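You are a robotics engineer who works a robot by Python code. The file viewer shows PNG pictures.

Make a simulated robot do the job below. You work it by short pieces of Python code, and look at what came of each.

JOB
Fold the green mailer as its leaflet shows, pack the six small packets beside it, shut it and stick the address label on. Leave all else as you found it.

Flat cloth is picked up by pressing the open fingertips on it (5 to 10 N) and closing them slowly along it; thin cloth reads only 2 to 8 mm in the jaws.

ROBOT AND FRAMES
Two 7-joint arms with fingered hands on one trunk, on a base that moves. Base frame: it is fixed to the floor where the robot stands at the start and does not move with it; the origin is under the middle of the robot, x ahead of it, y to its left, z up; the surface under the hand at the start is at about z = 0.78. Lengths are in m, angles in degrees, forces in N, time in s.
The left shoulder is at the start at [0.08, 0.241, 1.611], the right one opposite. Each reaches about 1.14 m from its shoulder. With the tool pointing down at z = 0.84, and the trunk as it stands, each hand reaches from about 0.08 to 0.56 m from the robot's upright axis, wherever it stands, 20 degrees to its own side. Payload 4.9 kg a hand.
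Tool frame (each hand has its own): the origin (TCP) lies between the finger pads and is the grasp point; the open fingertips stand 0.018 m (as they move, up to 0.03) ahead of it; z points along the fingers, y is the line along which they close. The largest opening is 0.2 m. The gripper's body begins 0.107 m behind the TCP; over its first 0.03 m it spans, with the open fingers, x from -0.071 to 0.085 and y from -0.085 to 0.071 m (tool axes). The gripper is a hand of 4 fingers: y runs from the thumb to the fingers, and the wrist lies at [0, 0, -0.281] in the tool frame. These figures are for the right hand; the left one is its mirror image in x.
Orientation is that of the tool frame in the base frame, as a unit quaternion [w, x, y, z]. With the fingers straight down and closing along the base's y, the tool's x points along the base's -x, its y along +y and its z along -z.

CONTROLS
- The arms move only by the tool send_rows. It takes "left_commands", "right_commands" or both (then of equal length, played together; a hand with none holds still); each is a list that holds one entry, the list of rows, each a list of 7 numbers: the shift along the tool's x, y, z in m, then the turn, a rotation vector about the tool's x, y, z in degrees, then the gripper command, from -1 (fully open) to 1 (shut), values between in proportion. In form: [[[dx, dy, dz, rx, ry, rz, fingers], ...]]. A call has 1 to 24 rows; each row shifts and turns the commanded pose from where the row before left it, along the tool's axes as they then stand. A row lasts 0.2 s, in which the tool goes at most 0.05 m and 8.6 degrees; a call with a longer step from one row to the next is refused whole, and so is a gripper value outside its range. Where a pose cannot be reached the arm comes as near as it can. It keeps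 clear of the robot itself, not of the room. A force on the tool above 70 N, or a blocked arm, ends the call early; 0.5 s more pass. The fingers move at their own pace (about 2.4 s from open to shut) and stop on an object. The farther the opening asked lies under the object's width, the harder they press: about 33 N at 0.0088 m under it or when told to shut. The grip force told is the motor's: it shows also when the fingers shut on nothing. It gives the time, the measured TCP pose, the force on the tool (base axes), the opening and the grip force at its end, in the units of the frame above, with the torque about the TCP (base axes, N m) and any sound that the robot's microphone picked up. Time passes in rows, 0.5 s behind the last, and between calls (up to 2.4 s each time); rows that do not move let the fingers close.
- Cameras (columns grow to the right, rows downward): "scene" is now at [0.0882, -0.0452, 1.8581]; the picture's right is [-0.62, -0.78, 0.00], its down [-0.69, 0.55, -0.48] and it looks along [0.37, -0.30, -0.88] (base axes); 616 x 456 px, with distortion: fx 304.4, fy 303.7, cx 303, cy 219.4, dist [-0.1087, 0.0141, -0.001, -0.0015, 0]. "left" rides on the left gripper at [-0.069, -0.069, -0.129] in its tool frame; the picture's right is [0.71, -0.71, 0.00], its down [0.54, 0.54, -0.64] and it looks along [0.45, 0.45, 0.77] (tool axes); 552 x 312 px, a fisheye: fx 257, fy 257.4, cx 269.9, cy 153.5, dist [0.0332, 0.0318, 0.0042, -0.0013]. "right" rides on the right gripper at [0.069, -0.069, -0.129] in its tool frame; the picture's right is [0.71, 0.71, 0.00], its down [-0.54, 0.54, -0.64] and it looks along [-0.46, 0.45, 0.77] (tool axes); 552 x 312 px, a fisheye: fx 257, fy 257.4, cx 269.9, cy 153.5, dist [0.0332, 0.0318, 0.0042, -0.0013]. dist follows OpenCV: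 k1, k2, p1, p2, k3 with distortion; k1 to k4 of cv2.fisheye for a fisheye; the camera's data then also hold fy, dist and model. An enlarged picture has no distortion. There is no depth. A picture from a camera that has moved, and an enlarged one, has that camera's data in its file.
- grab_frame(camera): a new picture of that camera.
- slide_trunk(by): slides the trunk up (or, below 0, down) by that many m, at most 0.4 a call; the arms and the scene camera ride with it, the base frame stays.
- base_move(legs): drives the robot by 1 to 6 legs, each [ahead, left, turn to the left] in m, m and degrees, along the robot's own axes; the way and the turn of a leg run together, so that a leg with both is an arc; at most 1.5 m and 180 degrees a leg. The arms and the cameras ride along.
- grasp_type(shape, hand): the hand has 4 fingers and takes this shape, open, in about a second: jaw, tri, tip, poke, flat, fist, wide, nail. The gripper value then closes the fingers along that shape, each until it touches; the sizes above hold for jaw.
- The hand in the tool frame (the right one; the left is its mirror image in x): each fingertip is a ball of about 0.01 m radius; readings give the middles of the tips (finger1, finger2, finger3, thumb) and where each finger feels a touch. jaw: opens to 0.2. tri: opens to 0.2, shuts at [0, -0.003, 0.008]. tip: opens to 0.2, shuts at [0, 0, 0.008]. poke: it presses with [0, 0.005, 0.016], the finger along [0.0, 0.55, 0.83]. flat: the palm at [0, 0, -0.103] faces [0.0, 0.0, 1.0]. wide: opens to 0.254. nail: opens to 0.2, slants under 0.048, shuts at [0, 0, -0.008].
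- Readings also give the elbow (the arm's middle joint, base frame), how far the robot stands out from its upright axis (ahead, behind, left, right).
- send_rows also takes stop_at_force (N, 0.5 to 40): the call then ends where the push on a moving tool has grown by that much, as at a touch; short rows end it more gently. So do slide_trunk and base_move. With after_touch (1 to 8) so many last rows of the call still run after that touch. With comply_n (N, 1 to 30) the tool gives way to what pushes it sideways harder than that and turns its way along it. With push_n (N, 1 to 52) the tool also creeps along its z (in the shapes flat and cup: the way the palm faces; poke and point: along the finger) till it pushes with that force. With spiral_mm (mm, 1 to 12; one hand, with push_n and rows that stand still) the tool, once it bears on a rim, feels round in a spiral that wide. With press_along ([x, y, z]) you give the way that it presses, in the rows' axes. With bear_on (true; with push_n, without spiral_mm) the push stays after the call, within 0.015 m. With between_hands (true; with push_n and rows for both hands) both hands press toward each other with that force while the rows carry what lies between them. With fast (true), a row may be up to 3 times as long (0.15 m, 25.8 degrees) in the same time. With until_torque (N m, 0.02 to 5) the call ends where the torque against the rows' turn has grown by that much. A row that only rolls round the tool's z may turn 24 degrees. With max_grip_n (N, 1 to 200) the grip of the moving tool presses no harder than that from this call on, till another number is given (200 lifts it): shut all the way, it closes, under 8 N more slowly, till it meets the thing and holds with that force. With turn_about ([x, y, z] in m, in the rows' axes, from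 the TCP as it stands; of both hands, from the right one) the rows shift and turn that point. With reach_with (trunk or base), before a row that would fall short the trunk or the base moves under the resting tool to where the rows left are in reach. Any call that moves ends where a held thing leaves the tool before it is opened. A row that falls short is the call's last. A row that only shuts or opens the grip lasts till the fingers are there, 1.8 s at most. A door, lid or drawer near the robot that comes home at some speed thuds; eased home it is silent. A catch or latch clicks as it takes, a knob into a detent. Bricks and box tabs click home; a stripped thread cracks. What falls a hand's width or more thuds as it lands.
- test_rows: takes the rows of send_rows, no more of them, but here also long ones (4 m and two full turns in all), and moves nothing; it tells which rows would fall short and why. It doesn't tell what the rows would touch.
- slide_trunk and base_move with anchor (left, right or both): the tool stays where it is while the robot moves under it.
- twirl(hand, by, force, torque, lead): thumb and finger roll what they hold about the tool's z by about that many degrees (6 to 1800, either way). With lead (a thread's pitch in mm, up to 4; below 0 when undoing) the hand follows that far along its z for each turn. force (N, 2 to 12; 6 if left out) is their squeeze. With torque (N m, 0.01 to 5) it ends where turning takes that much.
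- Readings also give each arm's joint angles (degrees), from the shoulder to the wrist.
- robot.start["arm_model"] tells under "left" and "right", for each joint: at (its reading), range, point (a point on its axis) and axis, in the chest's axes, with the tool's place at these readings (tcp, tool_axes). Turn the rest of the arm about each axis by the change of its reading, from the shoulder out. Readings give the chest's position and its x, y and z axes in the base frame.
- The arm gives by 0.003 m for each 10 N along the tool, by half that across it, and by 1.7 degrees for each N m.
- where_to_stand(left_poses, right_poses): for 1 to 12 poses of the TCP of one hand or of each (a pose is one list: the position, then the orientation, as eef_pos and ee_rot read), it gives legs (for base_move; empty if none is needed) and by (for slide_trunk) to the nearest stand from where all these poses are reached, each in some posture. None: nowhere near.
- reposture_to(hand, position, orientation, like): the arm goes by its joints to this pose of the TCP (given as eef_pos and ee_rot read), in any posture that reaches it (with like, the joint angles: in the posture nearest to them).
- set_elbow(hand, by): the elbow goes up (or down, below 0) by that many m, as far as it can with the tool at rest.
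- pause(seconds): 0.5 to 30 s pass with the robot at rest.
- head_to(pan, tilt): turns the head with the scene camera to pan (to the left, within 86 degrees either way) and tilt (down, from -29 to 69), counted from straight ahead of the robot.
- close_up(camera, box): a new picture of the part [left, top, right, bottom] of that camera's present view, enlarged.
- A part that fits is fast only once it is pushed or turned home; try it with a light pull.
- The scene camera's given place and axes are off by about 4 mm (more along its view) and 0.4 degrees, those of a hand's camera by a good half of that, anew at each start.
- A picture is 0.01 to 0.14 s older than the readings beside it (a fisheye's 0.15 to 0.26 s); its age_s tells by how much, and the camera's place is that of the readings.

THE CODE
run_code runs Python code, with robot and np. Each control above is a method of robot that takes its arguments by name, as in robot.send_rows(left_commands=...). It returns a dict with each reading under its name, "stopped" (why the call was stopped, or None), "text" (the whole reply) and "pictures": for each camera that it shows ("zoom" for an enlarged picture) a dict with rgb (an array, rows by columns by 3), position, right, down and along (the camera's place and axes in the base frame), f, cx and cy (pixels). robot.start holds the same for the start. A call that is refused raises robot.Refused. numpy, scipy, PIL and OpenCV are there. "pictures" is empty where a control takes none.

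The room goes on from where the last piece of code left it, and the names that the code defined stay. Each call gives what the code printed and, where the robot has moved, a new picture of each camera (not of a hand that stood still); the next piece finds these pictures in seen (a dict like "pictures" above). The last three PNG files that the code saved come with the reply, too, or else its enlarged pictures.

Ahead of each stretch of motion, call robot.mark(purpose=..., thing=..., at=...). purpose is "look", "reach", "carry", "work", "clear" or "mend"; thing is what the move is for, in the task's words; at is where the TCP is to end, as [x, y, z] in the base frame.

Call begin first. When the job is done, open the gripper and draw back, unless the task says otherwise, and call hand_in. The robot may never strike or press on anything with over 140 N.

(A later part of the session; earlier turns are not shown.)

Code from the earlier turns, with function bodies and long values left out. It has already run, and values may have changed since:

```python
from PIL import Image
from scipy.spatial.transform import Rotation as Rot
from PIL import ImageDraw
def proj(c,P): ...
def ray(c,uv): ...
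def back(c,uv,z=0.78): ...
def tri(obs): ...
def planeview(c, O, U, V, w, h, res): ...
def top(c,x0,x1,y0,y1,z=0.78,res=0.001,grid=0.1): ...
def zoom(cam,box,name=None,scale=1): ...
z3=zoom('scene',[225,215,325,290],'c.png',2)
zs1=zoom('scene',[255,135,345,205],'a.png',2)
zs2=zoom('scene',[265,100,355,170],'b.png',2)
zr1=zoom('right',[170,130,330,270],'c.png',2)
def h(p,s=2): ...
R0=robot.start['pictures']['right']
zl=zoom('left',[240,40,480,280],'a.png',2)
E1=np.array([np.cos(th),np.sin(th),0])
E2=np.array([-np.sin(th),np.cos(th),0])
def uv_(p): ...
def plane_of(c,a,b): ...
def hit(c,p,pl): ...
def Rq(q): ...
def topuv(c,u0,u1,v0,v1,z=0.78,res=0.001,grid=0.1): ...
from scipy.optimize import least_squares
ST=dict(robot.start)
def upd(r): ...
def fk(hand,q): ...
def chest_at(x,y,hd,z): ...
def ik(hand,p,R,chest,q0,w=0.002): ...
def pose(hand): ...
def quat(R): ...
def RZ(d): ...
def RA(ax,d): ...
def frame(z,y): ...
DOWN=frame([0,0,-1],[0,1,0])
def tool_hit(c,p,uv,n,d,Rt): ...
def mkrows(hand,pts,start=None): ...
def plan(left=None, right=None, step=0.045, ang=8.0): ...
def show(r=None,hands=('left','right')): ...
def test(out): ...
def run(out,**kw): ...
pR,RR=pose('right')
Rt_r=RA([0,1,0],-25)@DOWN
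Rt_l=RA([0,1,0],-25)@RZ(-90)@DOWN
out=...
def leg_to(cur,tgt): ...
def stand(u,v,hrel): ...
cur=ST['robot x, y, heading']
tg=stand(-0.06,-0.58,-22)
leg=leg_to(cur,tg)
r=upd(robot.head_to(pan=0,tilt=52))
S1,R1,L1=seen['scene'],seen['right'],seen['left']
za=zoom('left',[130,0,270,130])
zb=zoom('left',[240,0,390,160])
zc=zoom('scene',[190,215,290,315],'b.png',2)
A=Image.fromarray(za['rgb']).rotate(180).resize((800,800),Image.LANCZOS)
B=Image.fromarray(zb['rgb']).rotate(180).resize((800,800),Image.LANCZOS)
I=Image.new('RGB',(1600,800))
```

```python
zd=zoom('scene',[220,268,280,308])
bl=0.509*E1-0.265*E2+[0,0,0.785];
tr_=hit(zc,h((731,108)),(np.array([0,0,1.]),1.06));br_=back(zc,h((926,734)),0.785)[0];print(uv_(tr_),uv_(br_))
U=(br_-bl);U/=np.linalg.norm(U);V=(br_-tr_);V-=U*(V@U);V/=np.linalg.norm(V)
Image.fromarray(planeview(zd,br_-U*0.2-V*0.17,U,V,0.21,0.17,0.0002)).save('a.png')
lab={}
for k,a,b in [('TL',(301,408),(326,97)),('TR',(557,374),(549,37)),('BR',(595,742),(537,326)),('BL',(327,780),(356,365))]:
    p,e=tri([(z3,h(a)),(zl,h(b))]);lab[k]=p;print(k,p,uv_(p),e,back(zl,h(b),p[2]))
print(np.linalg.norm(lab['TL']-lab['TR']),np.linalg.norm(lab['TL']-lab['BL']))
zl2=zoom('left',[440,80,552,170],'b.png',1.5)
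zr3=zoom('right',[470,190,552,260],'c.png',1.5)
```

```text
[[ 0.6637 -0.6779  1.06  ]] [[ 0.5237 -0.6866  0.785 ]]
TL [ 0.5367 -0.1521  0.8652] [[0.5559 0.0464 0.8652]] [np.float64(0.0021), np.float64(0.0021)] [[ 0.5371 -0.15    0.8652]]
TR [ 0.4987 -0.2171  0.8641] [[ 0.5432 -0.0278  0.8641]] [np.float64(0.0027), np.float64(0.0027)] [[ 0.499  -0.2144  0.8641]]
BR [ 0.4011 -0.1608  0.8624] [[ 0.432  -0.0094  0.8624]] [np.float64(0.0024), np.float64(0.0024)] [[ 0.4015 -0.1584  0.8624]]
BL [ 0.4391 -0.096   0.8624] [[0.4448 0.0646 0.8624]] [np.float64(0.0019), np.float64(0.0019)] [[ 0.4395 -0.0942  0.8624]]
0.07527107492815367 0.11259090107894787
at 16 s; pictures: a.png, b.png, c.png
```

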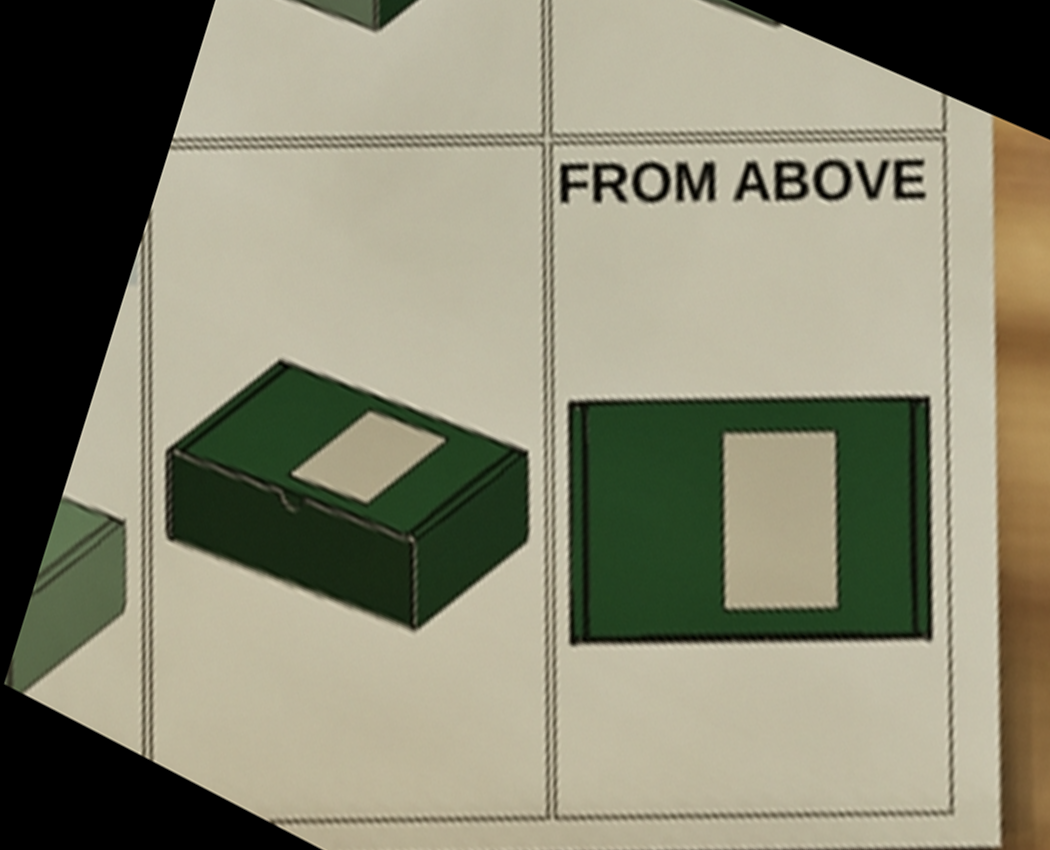

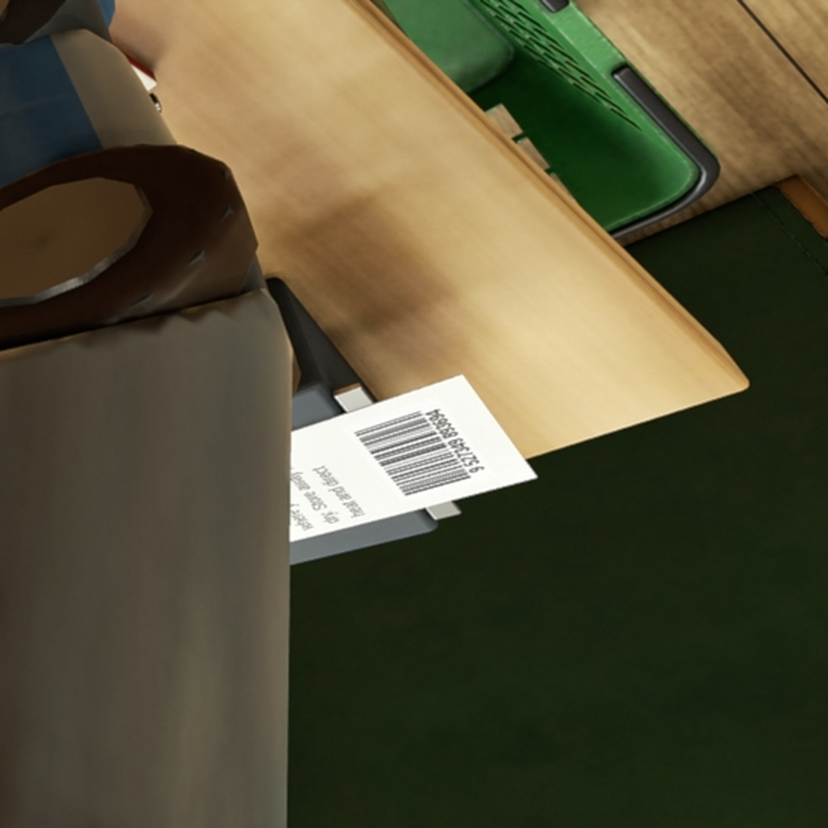

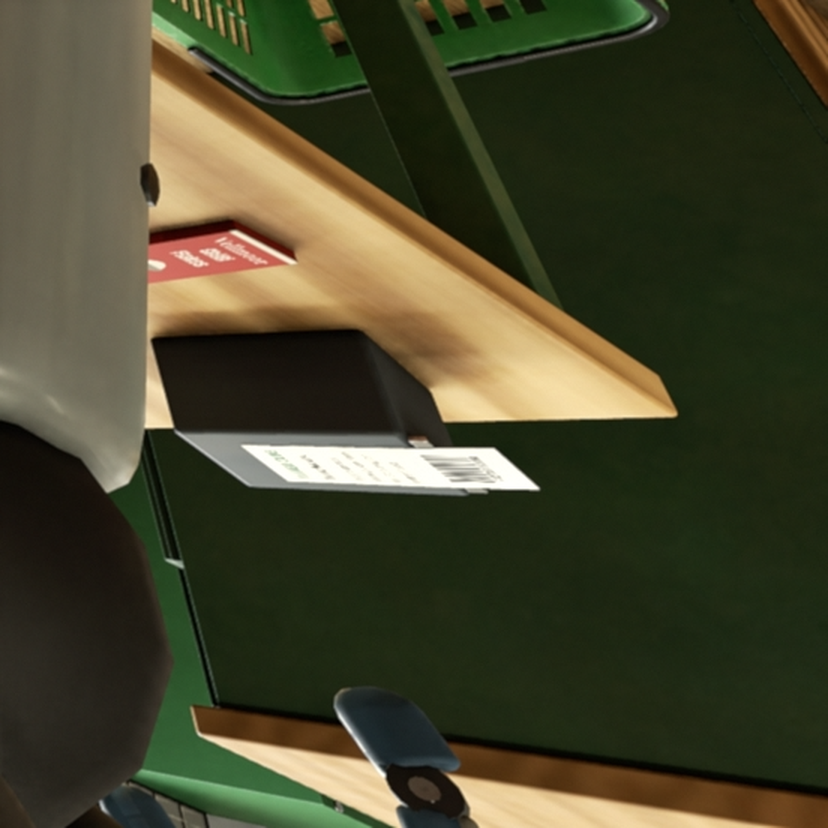

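```python
def simleg(cur,leg,n=20):
    o=[]
    for s in np.linspace(0,1,n):
        t=np.radians(leg[2]*s);V=np.eye(2) if abs(t)<1e-6 else np.array([[np.sin(t),-(1-np.cos(t))],[1-np.cos(t),np.sin(t)]])/t
        d=RZ(cur[2])[:2,:2]@(V@np.array(leg[:2])*s);o.append([cur[0]+d[0],cur[1]+d[1],cur[2]+leg[2]*s])
    return o
cur=ST['robot x, y, heading'];legs=[];path=[]
for t in [(0.20,-1.22,50),(1.15,-1.24,120),(1.52,-0.36,180)]:
    tg=stand(*t);l=leg_to(cur,tg);legs.append(l);path+=simleg(cur,l);cur=tg
print(legs)
path=np.array(path)
def rel(pt): return uv_(np.array([[*(p[:2]+RZ(p[2])[:2,:2]@np.array(pt)),0] for p in path]))[:,:2]
c0=rel([0,0])
def drect(P,u0,u1,v0,v1): return np.hypot(np.maximum(0,np.maximum(u0-P[:,0],P[:,0]-u1)),np.maximum(0,np.maximum(v0-P[:,1],P[:,1]-v1)))
print('table',drect(c0,0.357,1.0,-0.86,0.12).min(),'lid',drect(c0,1.0,1.265,-0.54,-0.18).min(),'vmin',c0[:,1].min(),'umax',c0[:,0].max())
for nm,pt in[('lh',[0.42,0.35]),('rh',[0.42,-0.36]),('re',[0.06,-0.77])]:
    P=rel(pt);print(nm,'leaflet',drect(P,0.64,0.67,-0.69,-0.25).min(),P[:,1].min(),P[:,0].max())
```

```text
[[0.09522239300405894, -0.7285459258365802, 71.5], [0.0669615699168031, -1.009766872432929, 70.0], [0.12521404014317256, -0.9918032672344262, 60.0]]
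table 0.3789165186089835 lid 0.2549999999999999 vmin -1.3798993851600596 umax 1.5274054792477427
lh leaflet 0.1752906410263656 -1.0512693304105358 1.0999999999999999
rh leaflet 0.44614210507875895 -1.1897361602137164 1.2853479774709262
re leaflet 0.9917190284188102 -1.7189712035065698 1.8290518345064781
at 16 s; pictures: none, as the robot has not moved
```

```python
robot.mark(purpose='reach',thing='green mailer (from the open far side of the table)',at=[0.9,-0.72,1.15])
r=upd(robot.base_move(legs=legs));print(r['stopped'],r['robot x, y, heading'],tg);show(r)
print(uv_([[*r['robot x, y, heading'][:2],0]]))
```

```text
None [1.302, -0.8764, 158.3] [np.float64(1.2961475008975467), np.float64(-0.8717807384411771), 159.4]
left p [ 0.7812 -1.0507  1.1442] F [0.2, 0.0, -0.2] T [-0.02, -0.01, -0.01] w 0.1996 0.1 q [30.9, -17.5, -3.2, 146.7, 11.1, -107.2, -21.0] el [1.2318, -1.054, 1.1721]
right p [ 1.0437 -0.3864  1.1465] F [-0.1, -0.6, 0.4] T [-0.01, 0.0, -0.02] w 0.2002 0.0 q [97.2, 80.5, -128.7, 146.9, 29.1, -66.4, -26.2] el [1.4969, -0.2267, 1.5099]
  > cut short: leg 1, 2, 3
[[ 1.5271 -0.3623  0.    ]]
at 32 s; pictures: scene, right, left
```

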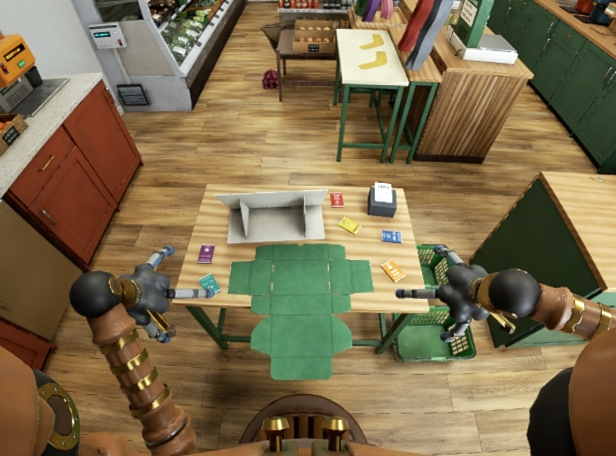

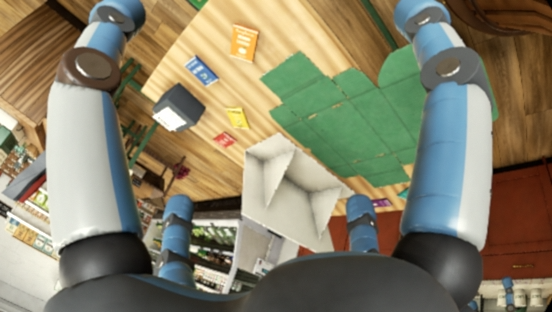

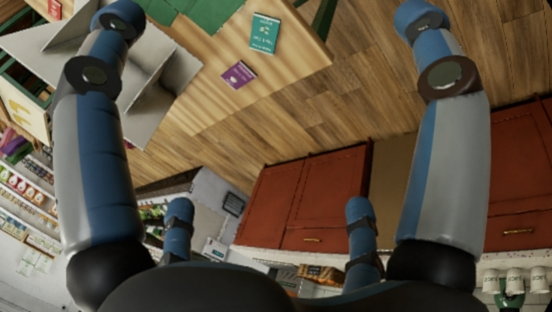

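```python
print(r['text'][-700:])
S2,R2,L2=seen['scene'],seen['right'],seen['left']
y1=zoom('scene',[222,238,322,313],'a.png',2)
y2=zoom('scene',[290,238,390,313],'b.png',2)
y3=zoom('scene',[245,300,360,385],'c.png',2)
```

```text
, -0.18, -0.21]
right_force: [-0.1, -0.6, 0.4]
right_wrist_torque: [-0.01, 0.0, -0.02]
right_gripper_width: 0.2002
right_grasp_force: 0.0
right_shape: jaw
right_fingertips: [[0.1089, -0.0002, 0.0077], [0.0003, 0.1083, 0.0077], [-0.1087, 0.0005, 0.0085], [0.0001, -0.111, 0.0083]]
right_joint angles: [97.2, 80.5, -128.7, 146.9, 29.1, -66.4, -26.2]
right_elbow: [1.4969, -0.2267, 1.5099]
trunk travel left (down, up): [-0.628, 0.212]
robot x, y, heading: [1.302, -0.8764, 158.3]
stands out: [0.538, 0.3, 0.474, 0.765]
chest position: [1.3012, -0.874, 1.6088]
chest axes: [[-0.9303, 0.3669, -0.0014], [-0.3669, -0.9303, 0.0007], [-0.001, 0.0012, 1.0]]
head pan, tilt: [0.1, 52.0]
cut short: leg 1, 2, 3
at 32 s; pictures: a.png, b.png, c.png
```

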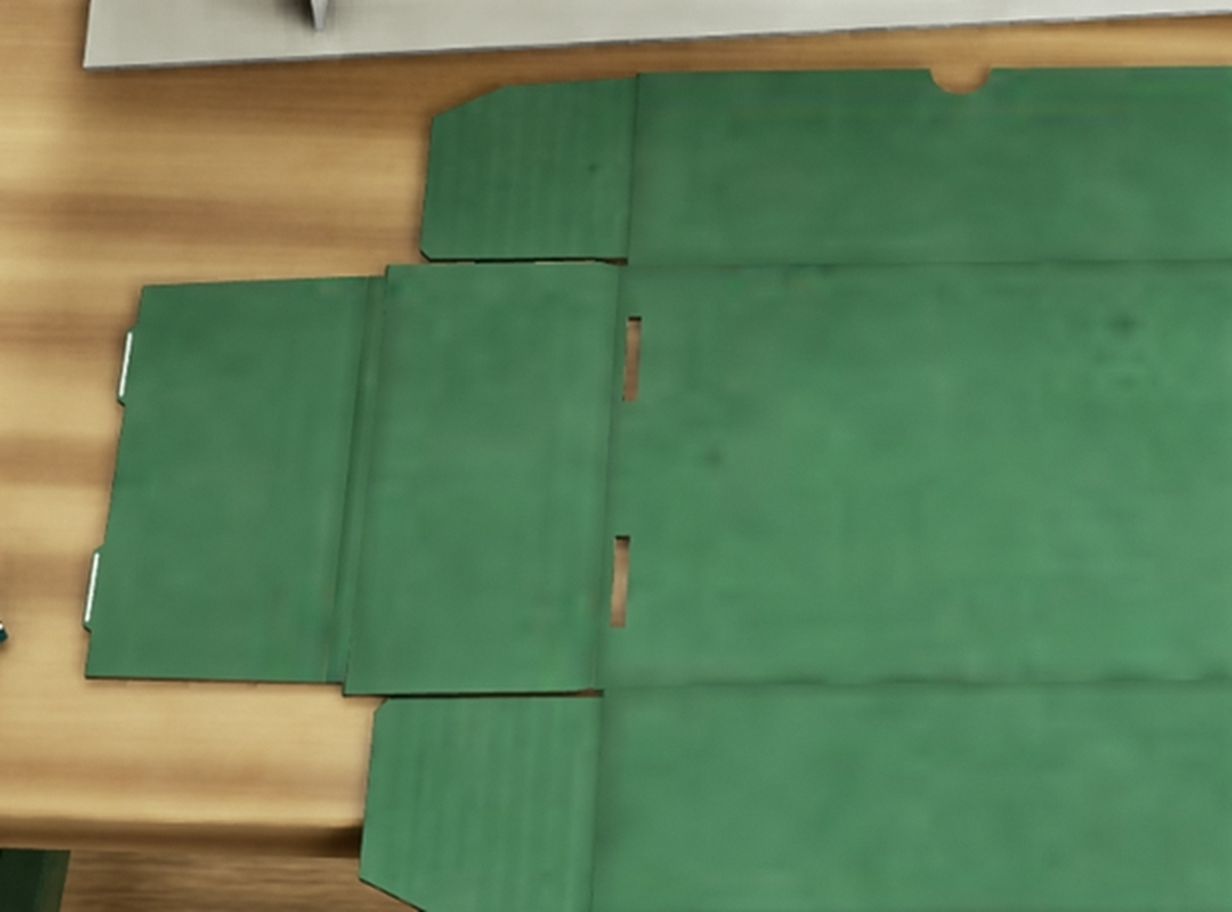

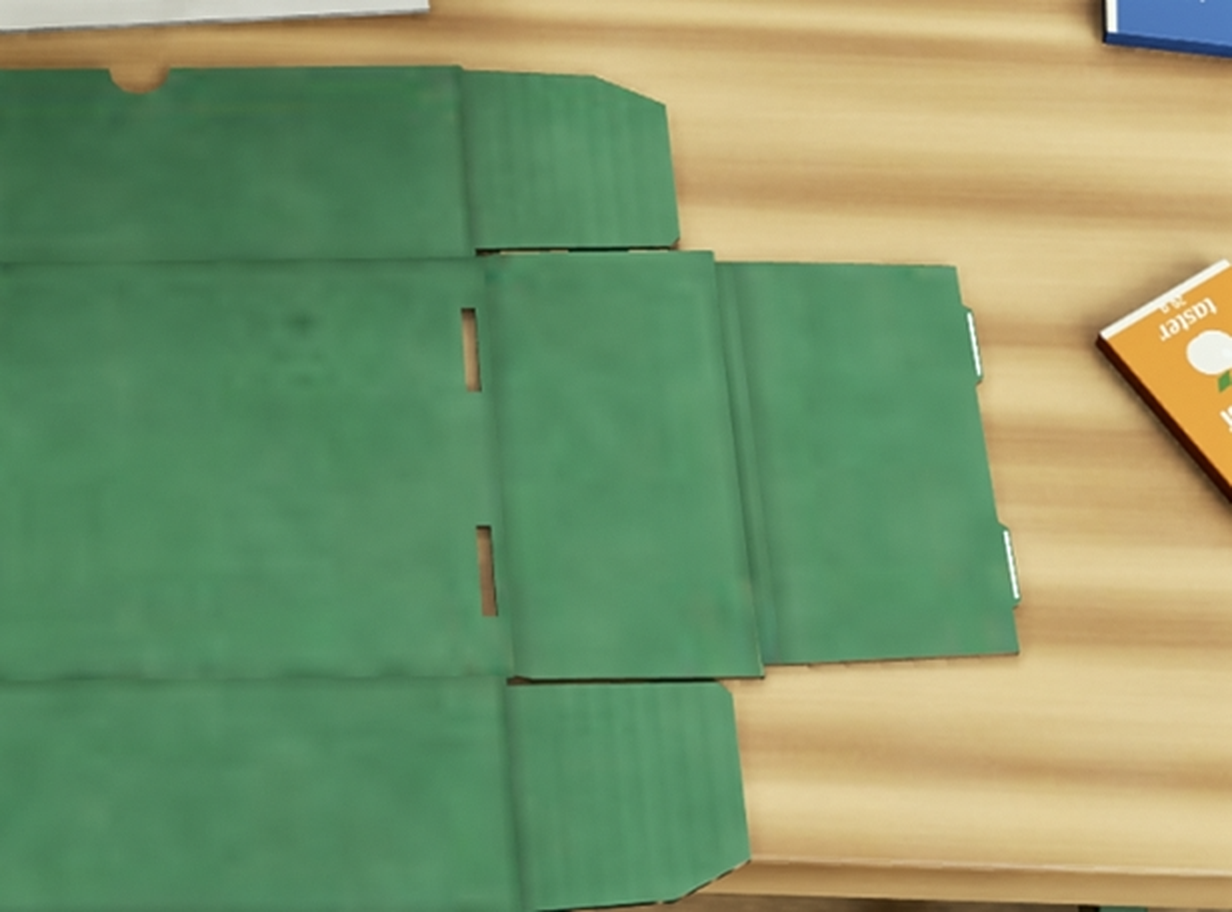

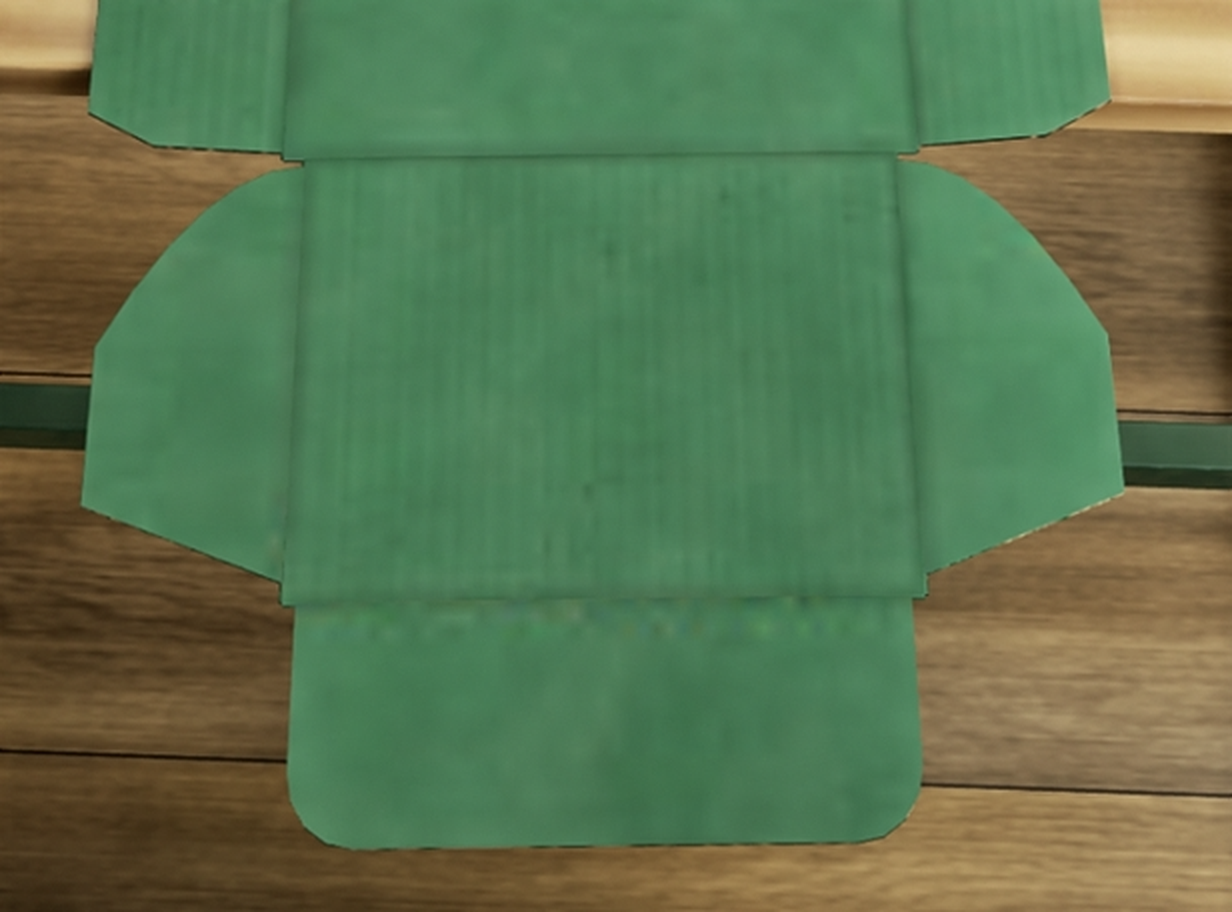

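```python
y4=zoom('right',[250,40,370,160],'a.png',2)
y5=zoom('right',[320,100,430,210],'b.png',2)
y6=zoom('left',[130,0,290,100],'c.png',2)
```

```text
at 32 s; pictures: a.png, b.png, c.png
```

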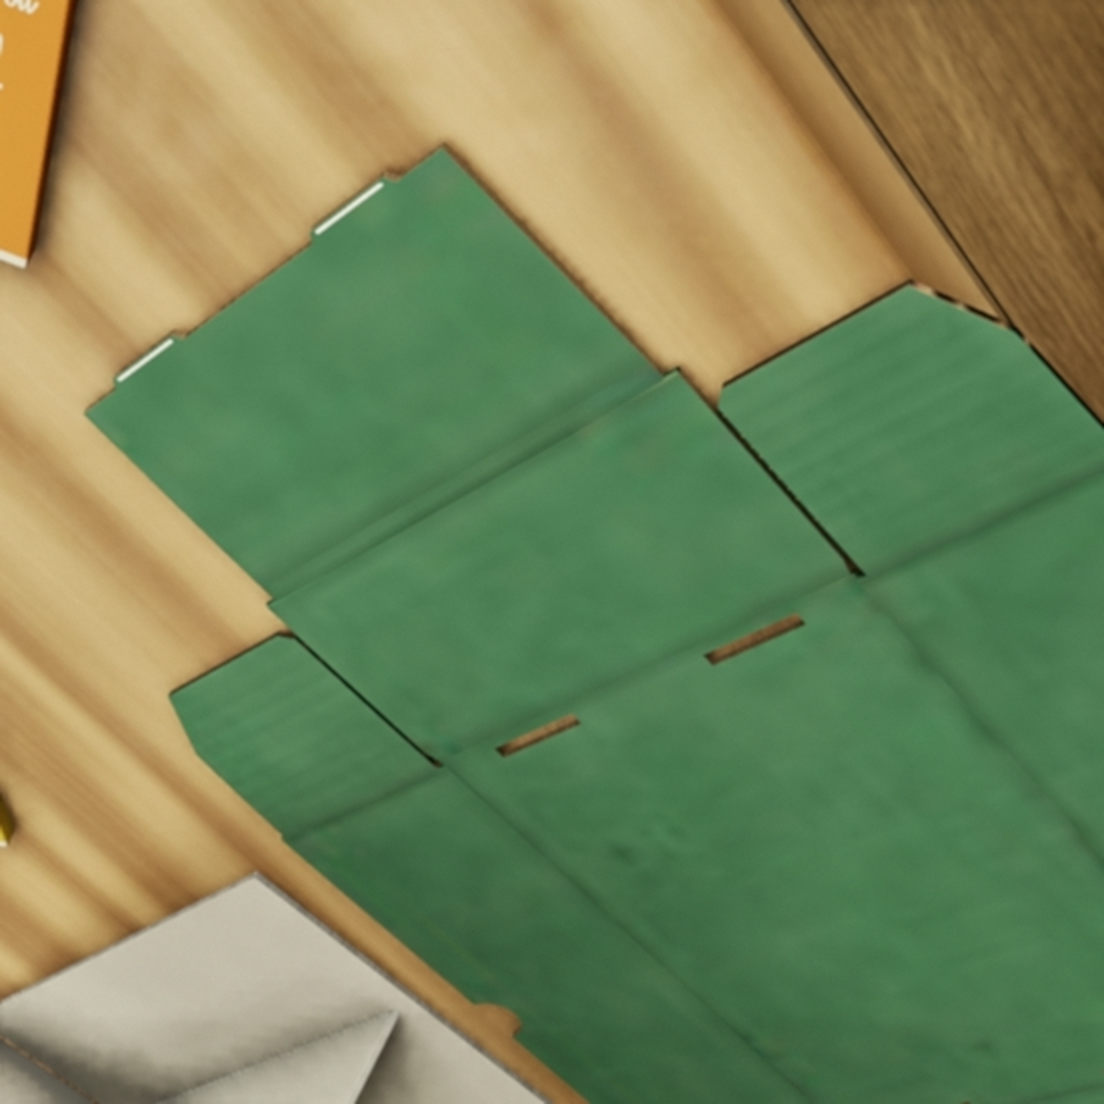

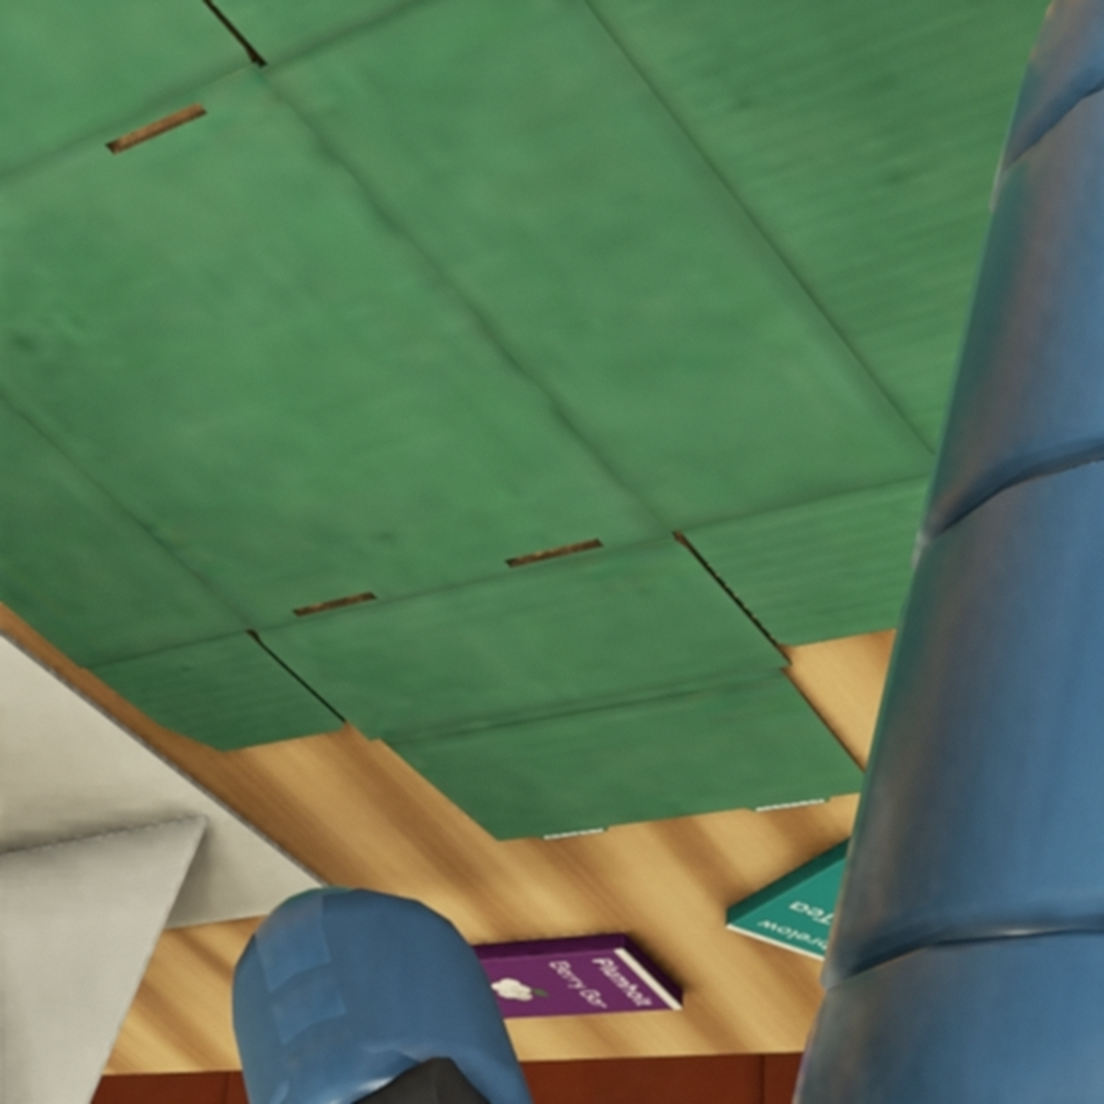

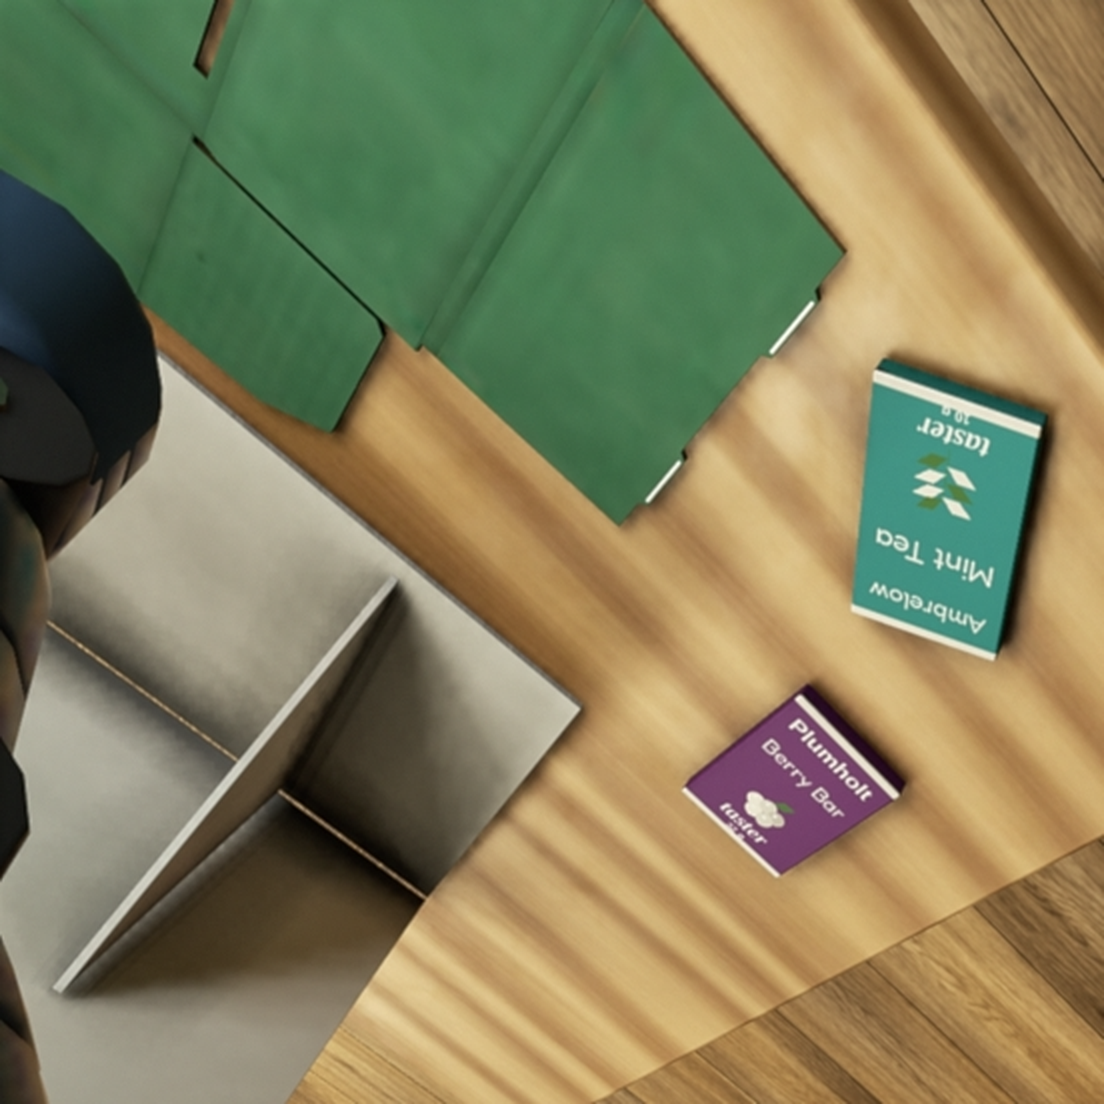

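```python
OBS=[]
def add(c,kind,d):
    for k,p in d.items(): OBS.append((c,kind,k,h(p)))
add(zs1,'scene',dict(RiB=(97,449),RiF=(200,779),RoB=(326,375),RoF=(449,735),RbB=(551,318),RbF=(688,673),ReF=(535,875),ReF2=(620,885),Rf=(763,861),ReB=(310,243)))
add(zr1,'right',dict(RiB=(459,715),RiF=(829,612),RoB=(314,586),RoF=(753,455),RbB=(161,433),RbF=(637,270),ReF=(930,375),ReF2=(944,301),Rf=(905,176)))
add(y2,'scene',dict(RiF=(955,267),RiB=(1018,653),RoF=(712,251),RoB=(764,676),RbF=(476,252),RbB=(508,682),ReF=(665,104),ReF2=(594,76),Rf=(460,66),ReB=(748,860)))
add(y4,'right',dict(RiF=(85,412),RiB=(443,146),RoF=(267,604),RoB=(678,369),RbF=(441,766),RbB=(863,575),ReF=(170,694),ReF2=(196,752),Rf=(283,839),ReB=(911,283)))
add(y1,'scene',dict(LiF=(142,287),LiB=(87,676),LoF=(386,266),LoB=(343,693),LbF=(627,262),LbB=(603,693),LeF=(433,117),Lf=(637,73)))
add(y5,'right',dict(LiF=(499,840),LoF=(370,741),LoB=(790,663),LbF=(249,631),LbB=(676,534),RbB=(265,65),LeF=(220,751)))
add(y6,'left',dict(LiF=(620,525),LiB=(845,252),LoF=(418,349),LbF=(194,137),LeF=(333,431)))
add(zs2,'scene',dict(LbB=(1030,620)))
add(z3,'scene',dict(xTL=(301,408),xTR=(557,374),xBR=(595,742),xBL=(327,780)))
add(zl,'left',dict(xTL=(326,97),xTR=(549,37),xBR=(537,326),xBL=(356,365)))
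OBS+= [(zl2,'left','xBR',h((462,375),1.5)),(zl2,'left','xBL',h((537,478),1.5)),(zr3,'right','xBR',h((497,448),1.5)),(zr3,'right','xBL',h((540,490),1.5)),(zr3,'right','xTR',h((242,445),1.5))]
def corr(c,e):
    M=np.stack([c['right'],c['down'],c['along']],1);u,_,vt=np.linalg.svd(M);M=u@vt
    M2=M@Rot.from_rotvec(e[3:]).as_matrix();d=dict(c);d['position']=c['position']+M@e[:3];d['right'],d['down'],d['along']=M2.T;return d
def BA(OBS,flat=lambda n:n[0] in 'LR',extra=None):
    names=sorted({o[2] for o in OBS});kinds=['scene','right','left']
    P0=np.array([tri([(o[0],o[3]) for o in OBS if o[2]==n])[0] if sum(o[2]==n for o in OBS)>1 else [back(o[0],o[3],0.783)[0] for o in OBS if o[2]==n][0] for n in names])
    sg={'scene':[.003,.003,.005,.005,.005,.005],'right':[.002,.002,.003,.003,.003,.003],'left':[.002,.002,.003,.003,.003,.003]}
    def f(x):
        E={k:x[6*i:6*i+6] for i,k in enumerate(kinds)};z=x[18];P=x[19:].reshape(-1,3);res=[]
        for c,k,n,p in OBS: res+=list((proj(corr(c,E[k]),P[names.index(n)])[0]-p)/1.2)
        for k in kinds: res+=list(E[k]/sg[k])
        res+=[(P[i,2]-z)/0.0004 for i,n in enumerate(names) if flat(n)]
        return np.array(res)
    s=least_squares(f,np.r_[np.zeros(18),0.783,P0.ravel()],loss='soft_l1',x_scale=0.003)
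    r_=f(s.x)[:2*len(OBS)].reshape(-1,2)*1.2
    return {k:s.x[6*i:6*i+6] for i,k in enumerate(kinds)},s.x[18],dict(zip(names,s.x[19:].reshape(-1,3))),r_
CE,ZB,PT,res=BA(OBS);print(CE,ZB,np.sqrt((res**2).mean()));print([(o[1],o[2],np.round(r_,1)) for o,r_ in zip(OBS,res) if np.abs(r_).max()>2])
O=(PT['RbB']+PT['RbF']+PT['LbB']+PT['LbF'])/4
yy=(PT['LiF']+PT['LiB']-PT['RiF']-PT['RiB']);yy[2]=0;yy/=np.linalg.norm(yy);xx=np.cross(yy,[0,0,1]);WR=np.stack([xx,yy,[0,0,1]],1)
print(O,np.degrees(np.arctan2(xx[1],xx[0])))
for k,p in PT.items(): print(k,WR.T@(p-O))
c3=corr(y3,CE['scene'])
print((back(c3,[h(p) for p in[(282,160),(920,153),(303,165),(898,158),(281,605),(928,596),(96,347),(82,505),(1108,337),(1124,492),(340,849),(870,842),(295,607),(913,598)]],ZB)-O)@WR)
```

```text
{'scene': array([-0.0003, -0.0024,  0.0016, -0.0079, -0.0002,  0.001 ]), 'right': array([-0.0008, -0.0011,  0.0043, -0.0016,  0.0036,  0.0012]), 'left': array([-0.0002,  0.0004, -0.0041,  0.0026, -0.002 ,  0.    ])} 0.7832735628590655 0.6033272748544718
[]
[ 0.6878 -0.6439  0.7834] 159.15308462009503
LbB [-0.0783  0.1158  0.    ]
LbF [0.0786 0.1159 0.    ]
LeF [ 0.1382  0.1878 -0.0001]
Lf [ 0.155   0.1164 -0.0001]
LiB [-0.0711  0.2817 -0.0001]
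LiF [ 0.0708  0.2821 -0.0002]
LoB [-0.0772  0.198  -0.0002]
LoF [ 0.0779  0.1988 -0.0001]
RbB [-0.0784 -0.1161 -0.0001]
RbF [ 0.0781 -0.1157  0.0001]
ReB [-0.1373 -0.1867 -0.0004]
ReF [ 0.1373 -0.1865  0.    ]
ReF2 [ 0.1498 -0.1618 -0.    ]
Rf [ 0.1547 -0.1148  0.0001]
RiB [-0.0706 -0.2803 -0.0001]
RiF [ 0.0703 -0.2799 -0.    ]
RoB [-0.0776 -0.1976 -0.0002]
RoF [ 0.0777 -0.1975 -0.    ]
xBL [ 0.4305 -0.4243  0.0742]
xBR [ 0.4429 -0.3494  0.074 ]
xTL [ 0.3175 -0.4062  0.0724]
xTR [ 0.3305 -0.3311  0.0747]
[[-0.1559  0.1159 -0.0001]
 [-0.156  -0.1153 -0.0001]
 [-0.1579  0.1082 -0.0001]
 [-0.1578 -0.1072 -0.0001]
 [-0.3056  0.1077 -0.0001]
 [-0.3053 -0.1074 -0.0001]
 [-0.2213  0.1771 -0.0001]
 [-0.2734  0.1769 -0.0001]
 [-0.2219 -0.1764 -0.0001]
 [-0.2732 -0.1762 -0.0001]
 [-0.3778  0.0849 -0.0001]
 [-0.3777 -0.0836 -0.0001]
 [-0.3063  0.1031 -0.0001]
 [-0.3058 -0.1023 -0.0001]]
at 32 s; pictures: none, as the robot has not moved
```

```python
O[2]=0.78
def W2B(p): return O+WR@np.array(p,float)
def B2W(p): return (np.array(p,float)-O)@WR
def cam(c,kind): return corr(c,CE[kind])
print('table edge',B2W(back(cam(y1,'scene'),[h((0,815)),h((360,822))],0.78)),B2W(back(cam(y2,'scene'),[h((750,860)),h((1232,872))],0.78)))
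print('leaflet foot',B2W(back(cam(y1,'scene'),[h((84,66)),h((318,28))],0.783)),B2W(back(cam(y2,'scene'),[h((429,8))],0.783)))
print('leaflet top',B2W(back(cam(S2,'scene'),[(215,196),(327,191)],1.058)),'robot',B2W([*ST['robot x, y, heading'][:2],0]))
robot.mark(purpose='reach',thing='green mailer',at=W2B([0.0,-0.06,0.02]).tolist())
r=upd(robot.grasp_type(shape='poke',hand='right'));print(r['right_fingertips'],r['right_gripper_width']);print(r['text'][:300])
```

```text
table edge [[-0.1153  0.3022  0.    ]
 [-0.1188  0.1897  0.    ]] [[-0.1364 -0.1871  0.    ]
 [-0.142  -0.3359  0.    ]]
leaflet foot [[0.1605 0.3146 0.003 ]
 [0.1758 0.2325 0.003 ]] [[ 0.1804 -0.1046  0.003 ]]
leaflet top [[ 0.1856  0.3065  0.278 ]
 [ 0.2042 -0.0977  0.278 ]] robot [-0.6567 -0.0013 -0.78  ]
[[0.0324, -0.0001, -0.0361], [-0.0004, 0.0316, -0.0365], [-0.0323, 0.0002, -0.0362], [0.0, 0.0057, 0.0047]] 0.0
time_s: 33.6
left_eef_pos: [0.7815, -1.0493, 1.1446]
left_ee_rot: [-0.115, -0.562, 0.799, 0.178]
left_force: [-0.8, -0.5, 0.3]
left_wrist_torque: [0.0, 0.0, -0.01]
left_gripper_width: 0.1996
left_grasp_force: 0.0
left_shape: jaw
left_fingertips: [[-0.1104, 0.0002, 0.0081], [0.0002, 0.1102, 0.0083],
at 34 s; pictures: scene, right
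```

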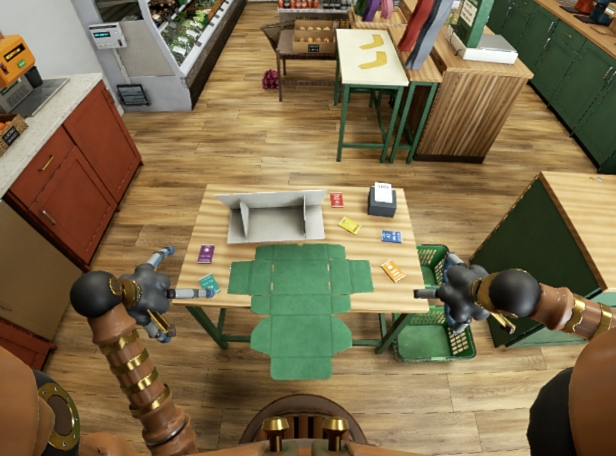

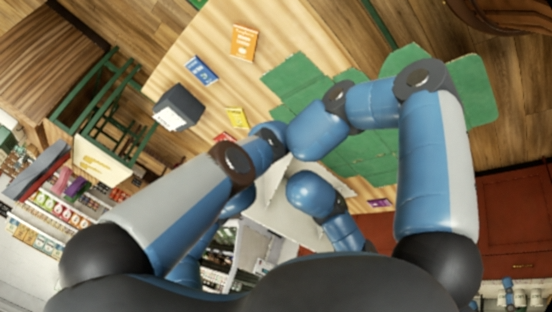

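```python
R3=seen['right'];Image.fromarray(R3['rgb']).resize((1656,936),Image.LANCZOS).save('a.png')
y7=zoom('scene',[400,245,560,355],'b.png',2)
```

```text
at 34 s; pictures: a.png, b.png
```

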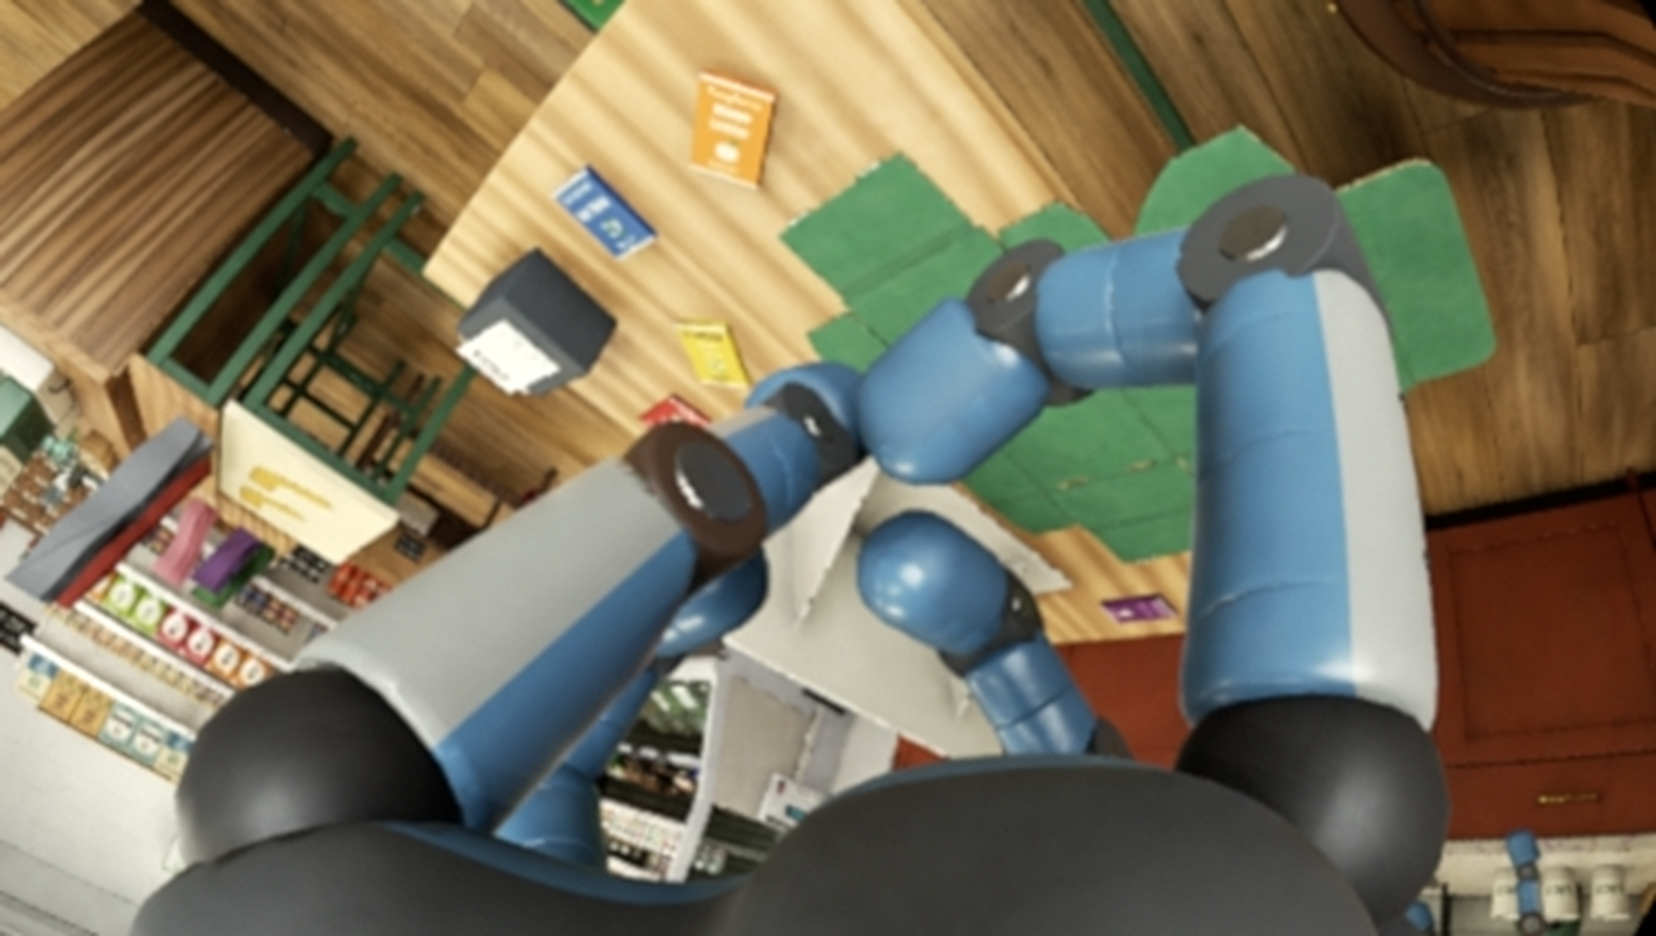

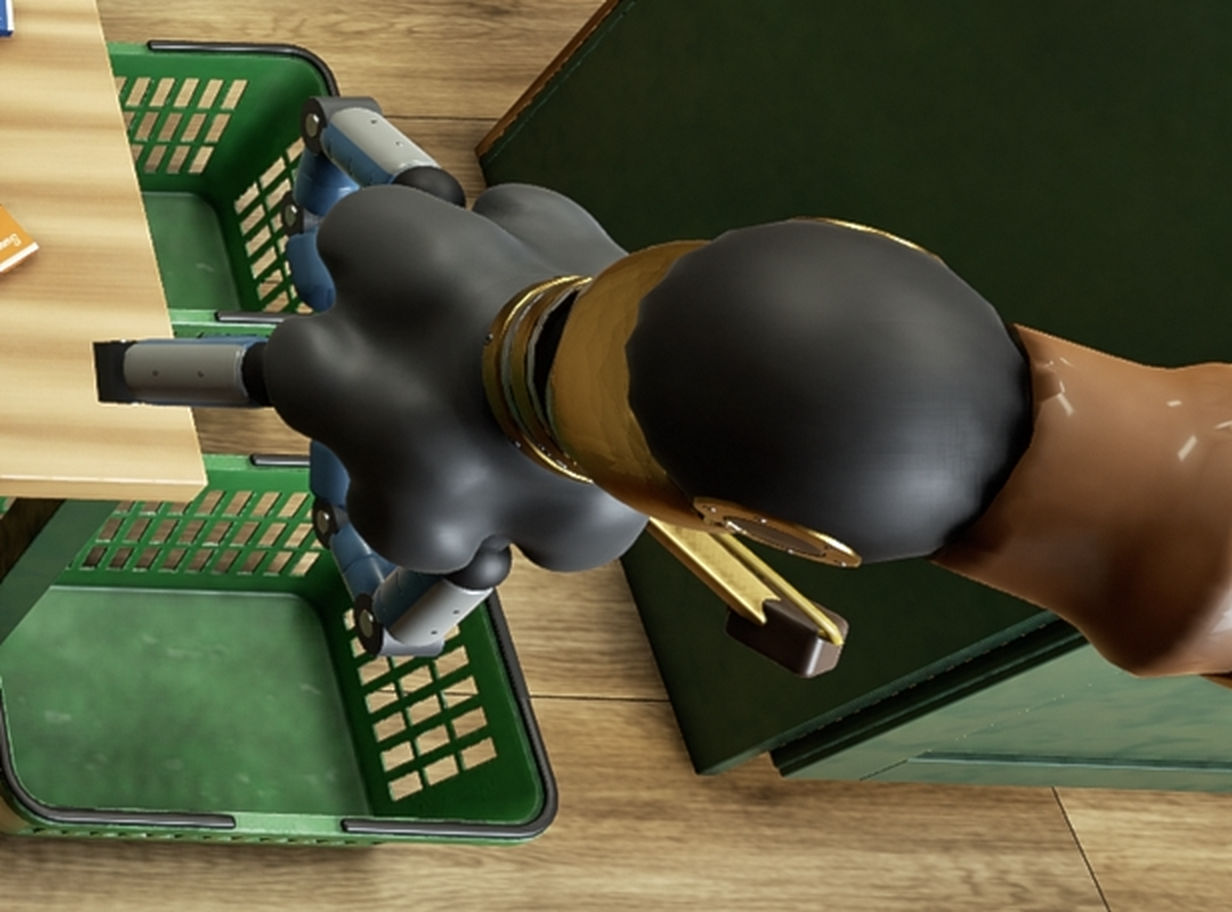

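```python
pR3,RR3=pose('right');c=cam(R3,'right')
for nm,px in [('PIP',(1254,233)),('DIP',(1010,288))]: print('f1',nm,[tool_hit(c,pR3,h(px,3),[0,1,0],d,RR3) for d in(-0.008,-0.010)])
for nm,px in [('tip',(922,410)),('base',(1312,820)),('prox',(1310,700))]: print('f1',nm,tool_hit(c,pR3,h(px,3),[0,1,0],0,RR3))
for nm,px in [('PIP',(712,482)),('DIP',(820,425))]: print('th',nm,[tool_hit(c,pR3,h(px,3),[1,0,0],d,RR3) for d in(0.008,0.010)])
for nm,px in [('base',(315,800)),('prox',(385,735))]: print('th',nm,tool_hit(c,pR3,h(px,3),[1,0,0],0,RR3))
c=cam(R0,'right');pR0,RR0=np.array(robot.start['right_eef_pos']),Rq(robot.start['right_ee_rot'])
for nm,px in [('DIP',(856,36)),('PIP',(897,131))]: print(nm,[tool_hit(c,pR0,h(px),[0,1,0],d,RR0) for d in(-0.008,-0.010)])
for nm,px in [('DIP',(232,35)),('PIP',(187,130))]: print('th',nm,[tool_hit(c,pR0,h(px),[1,0,0],d,RR0) for d in(0.008,0.010)])
print(tool_hit(c,pR0,h((875,545)),[0,1,0],0,RR0))
```

```text
f1 PIP [array([ 0.0824, -0.008 , -0.0455]), array([ 0.0819, -0.01  , -0.0481])]
f1 DIP [array([ 0.0507, -0.008 , -0.0196]), array([ 0.0512, -0.01  , -0.0231])]
f1 tip [ 0.0257 -0.     -0.0202]
f1 base [ 0.0563  0.     -0.1053]
f1 prox [ 0.0601  0.     -0.0954]
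th PIP [array([ 0.008 , -0.0284, -0.0473]), array([ 0.01  , -0.0298, -0.05  ])]
th DIP [array([ 0.008 , -0.0068, -0.0144]), array([ 0.01  , -0.0089, -0.0182])]
th base [ 0.     -0.0582 -0.1039]
th prox [ 0.     -0.0546 -0.0958]
DIP [array([ 0.1079, -0.008 , -0.0164]), array([ 0.1065, -0.01  , -0.0201])]
PIP [array([ 0.094 , -0.008 , -0.0515]), array([ 0.0932, -0.01  , -0.054 ])]
th DIP [array([ 0.008 , -0.1063, -0.0104]), array([ 0.01  , -0.105 , -0.0142])]
th PIP [array([ 0.008 , -0.0924, -0.0484]), array([ 0.01  , -0.0916, -0.0509])]
[ 0.0585 -0.     -0.1045]
at 34 s; pictures: none, as the robot has not moved
```

```python
def overlay(c,pts,s=2,rad=0.01,col='red',I=None):
    if I is None: I=Image.fromarray(c['rgb']).resize((int(c['rgb'].shape[1]*s),int(c['rgb'].shape[0]*s)),Image.LANCZOS)
    d=ImageDraw.Draw(I)
    for p in np.atleast_2d(pts):
        v=p-c['position'];v/=np.linalg.norm(v);a=np.cross(v,c['down']);a/=np.linalg.norm(a);b=np.cross(v,a);t=np.linspace(0,2*np.pi,24)
        q=(proj(c,p+rad*(np.outer(np.cos(t),a)+np.outer(np.sin(t),b)))+0.5)*s-0.5
        if np.abs(q).max()<5000: d.line([tuple(x) for x in q],fill=col,width=1)
    return I
def tips(hand): p,R=pose(hand);return np.array(ST[hand+'_fingertips'])@R.T+p
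overlay(cam(R3,'right'),tips('right'),3).save('a.png')
overlay(cam(R0,'right'),np.array(robot.start['right_fingertips'])@RR0.T+pR0,3).save('b.png')
```

```text
at 34 s; pictures: a.png, b.png
```

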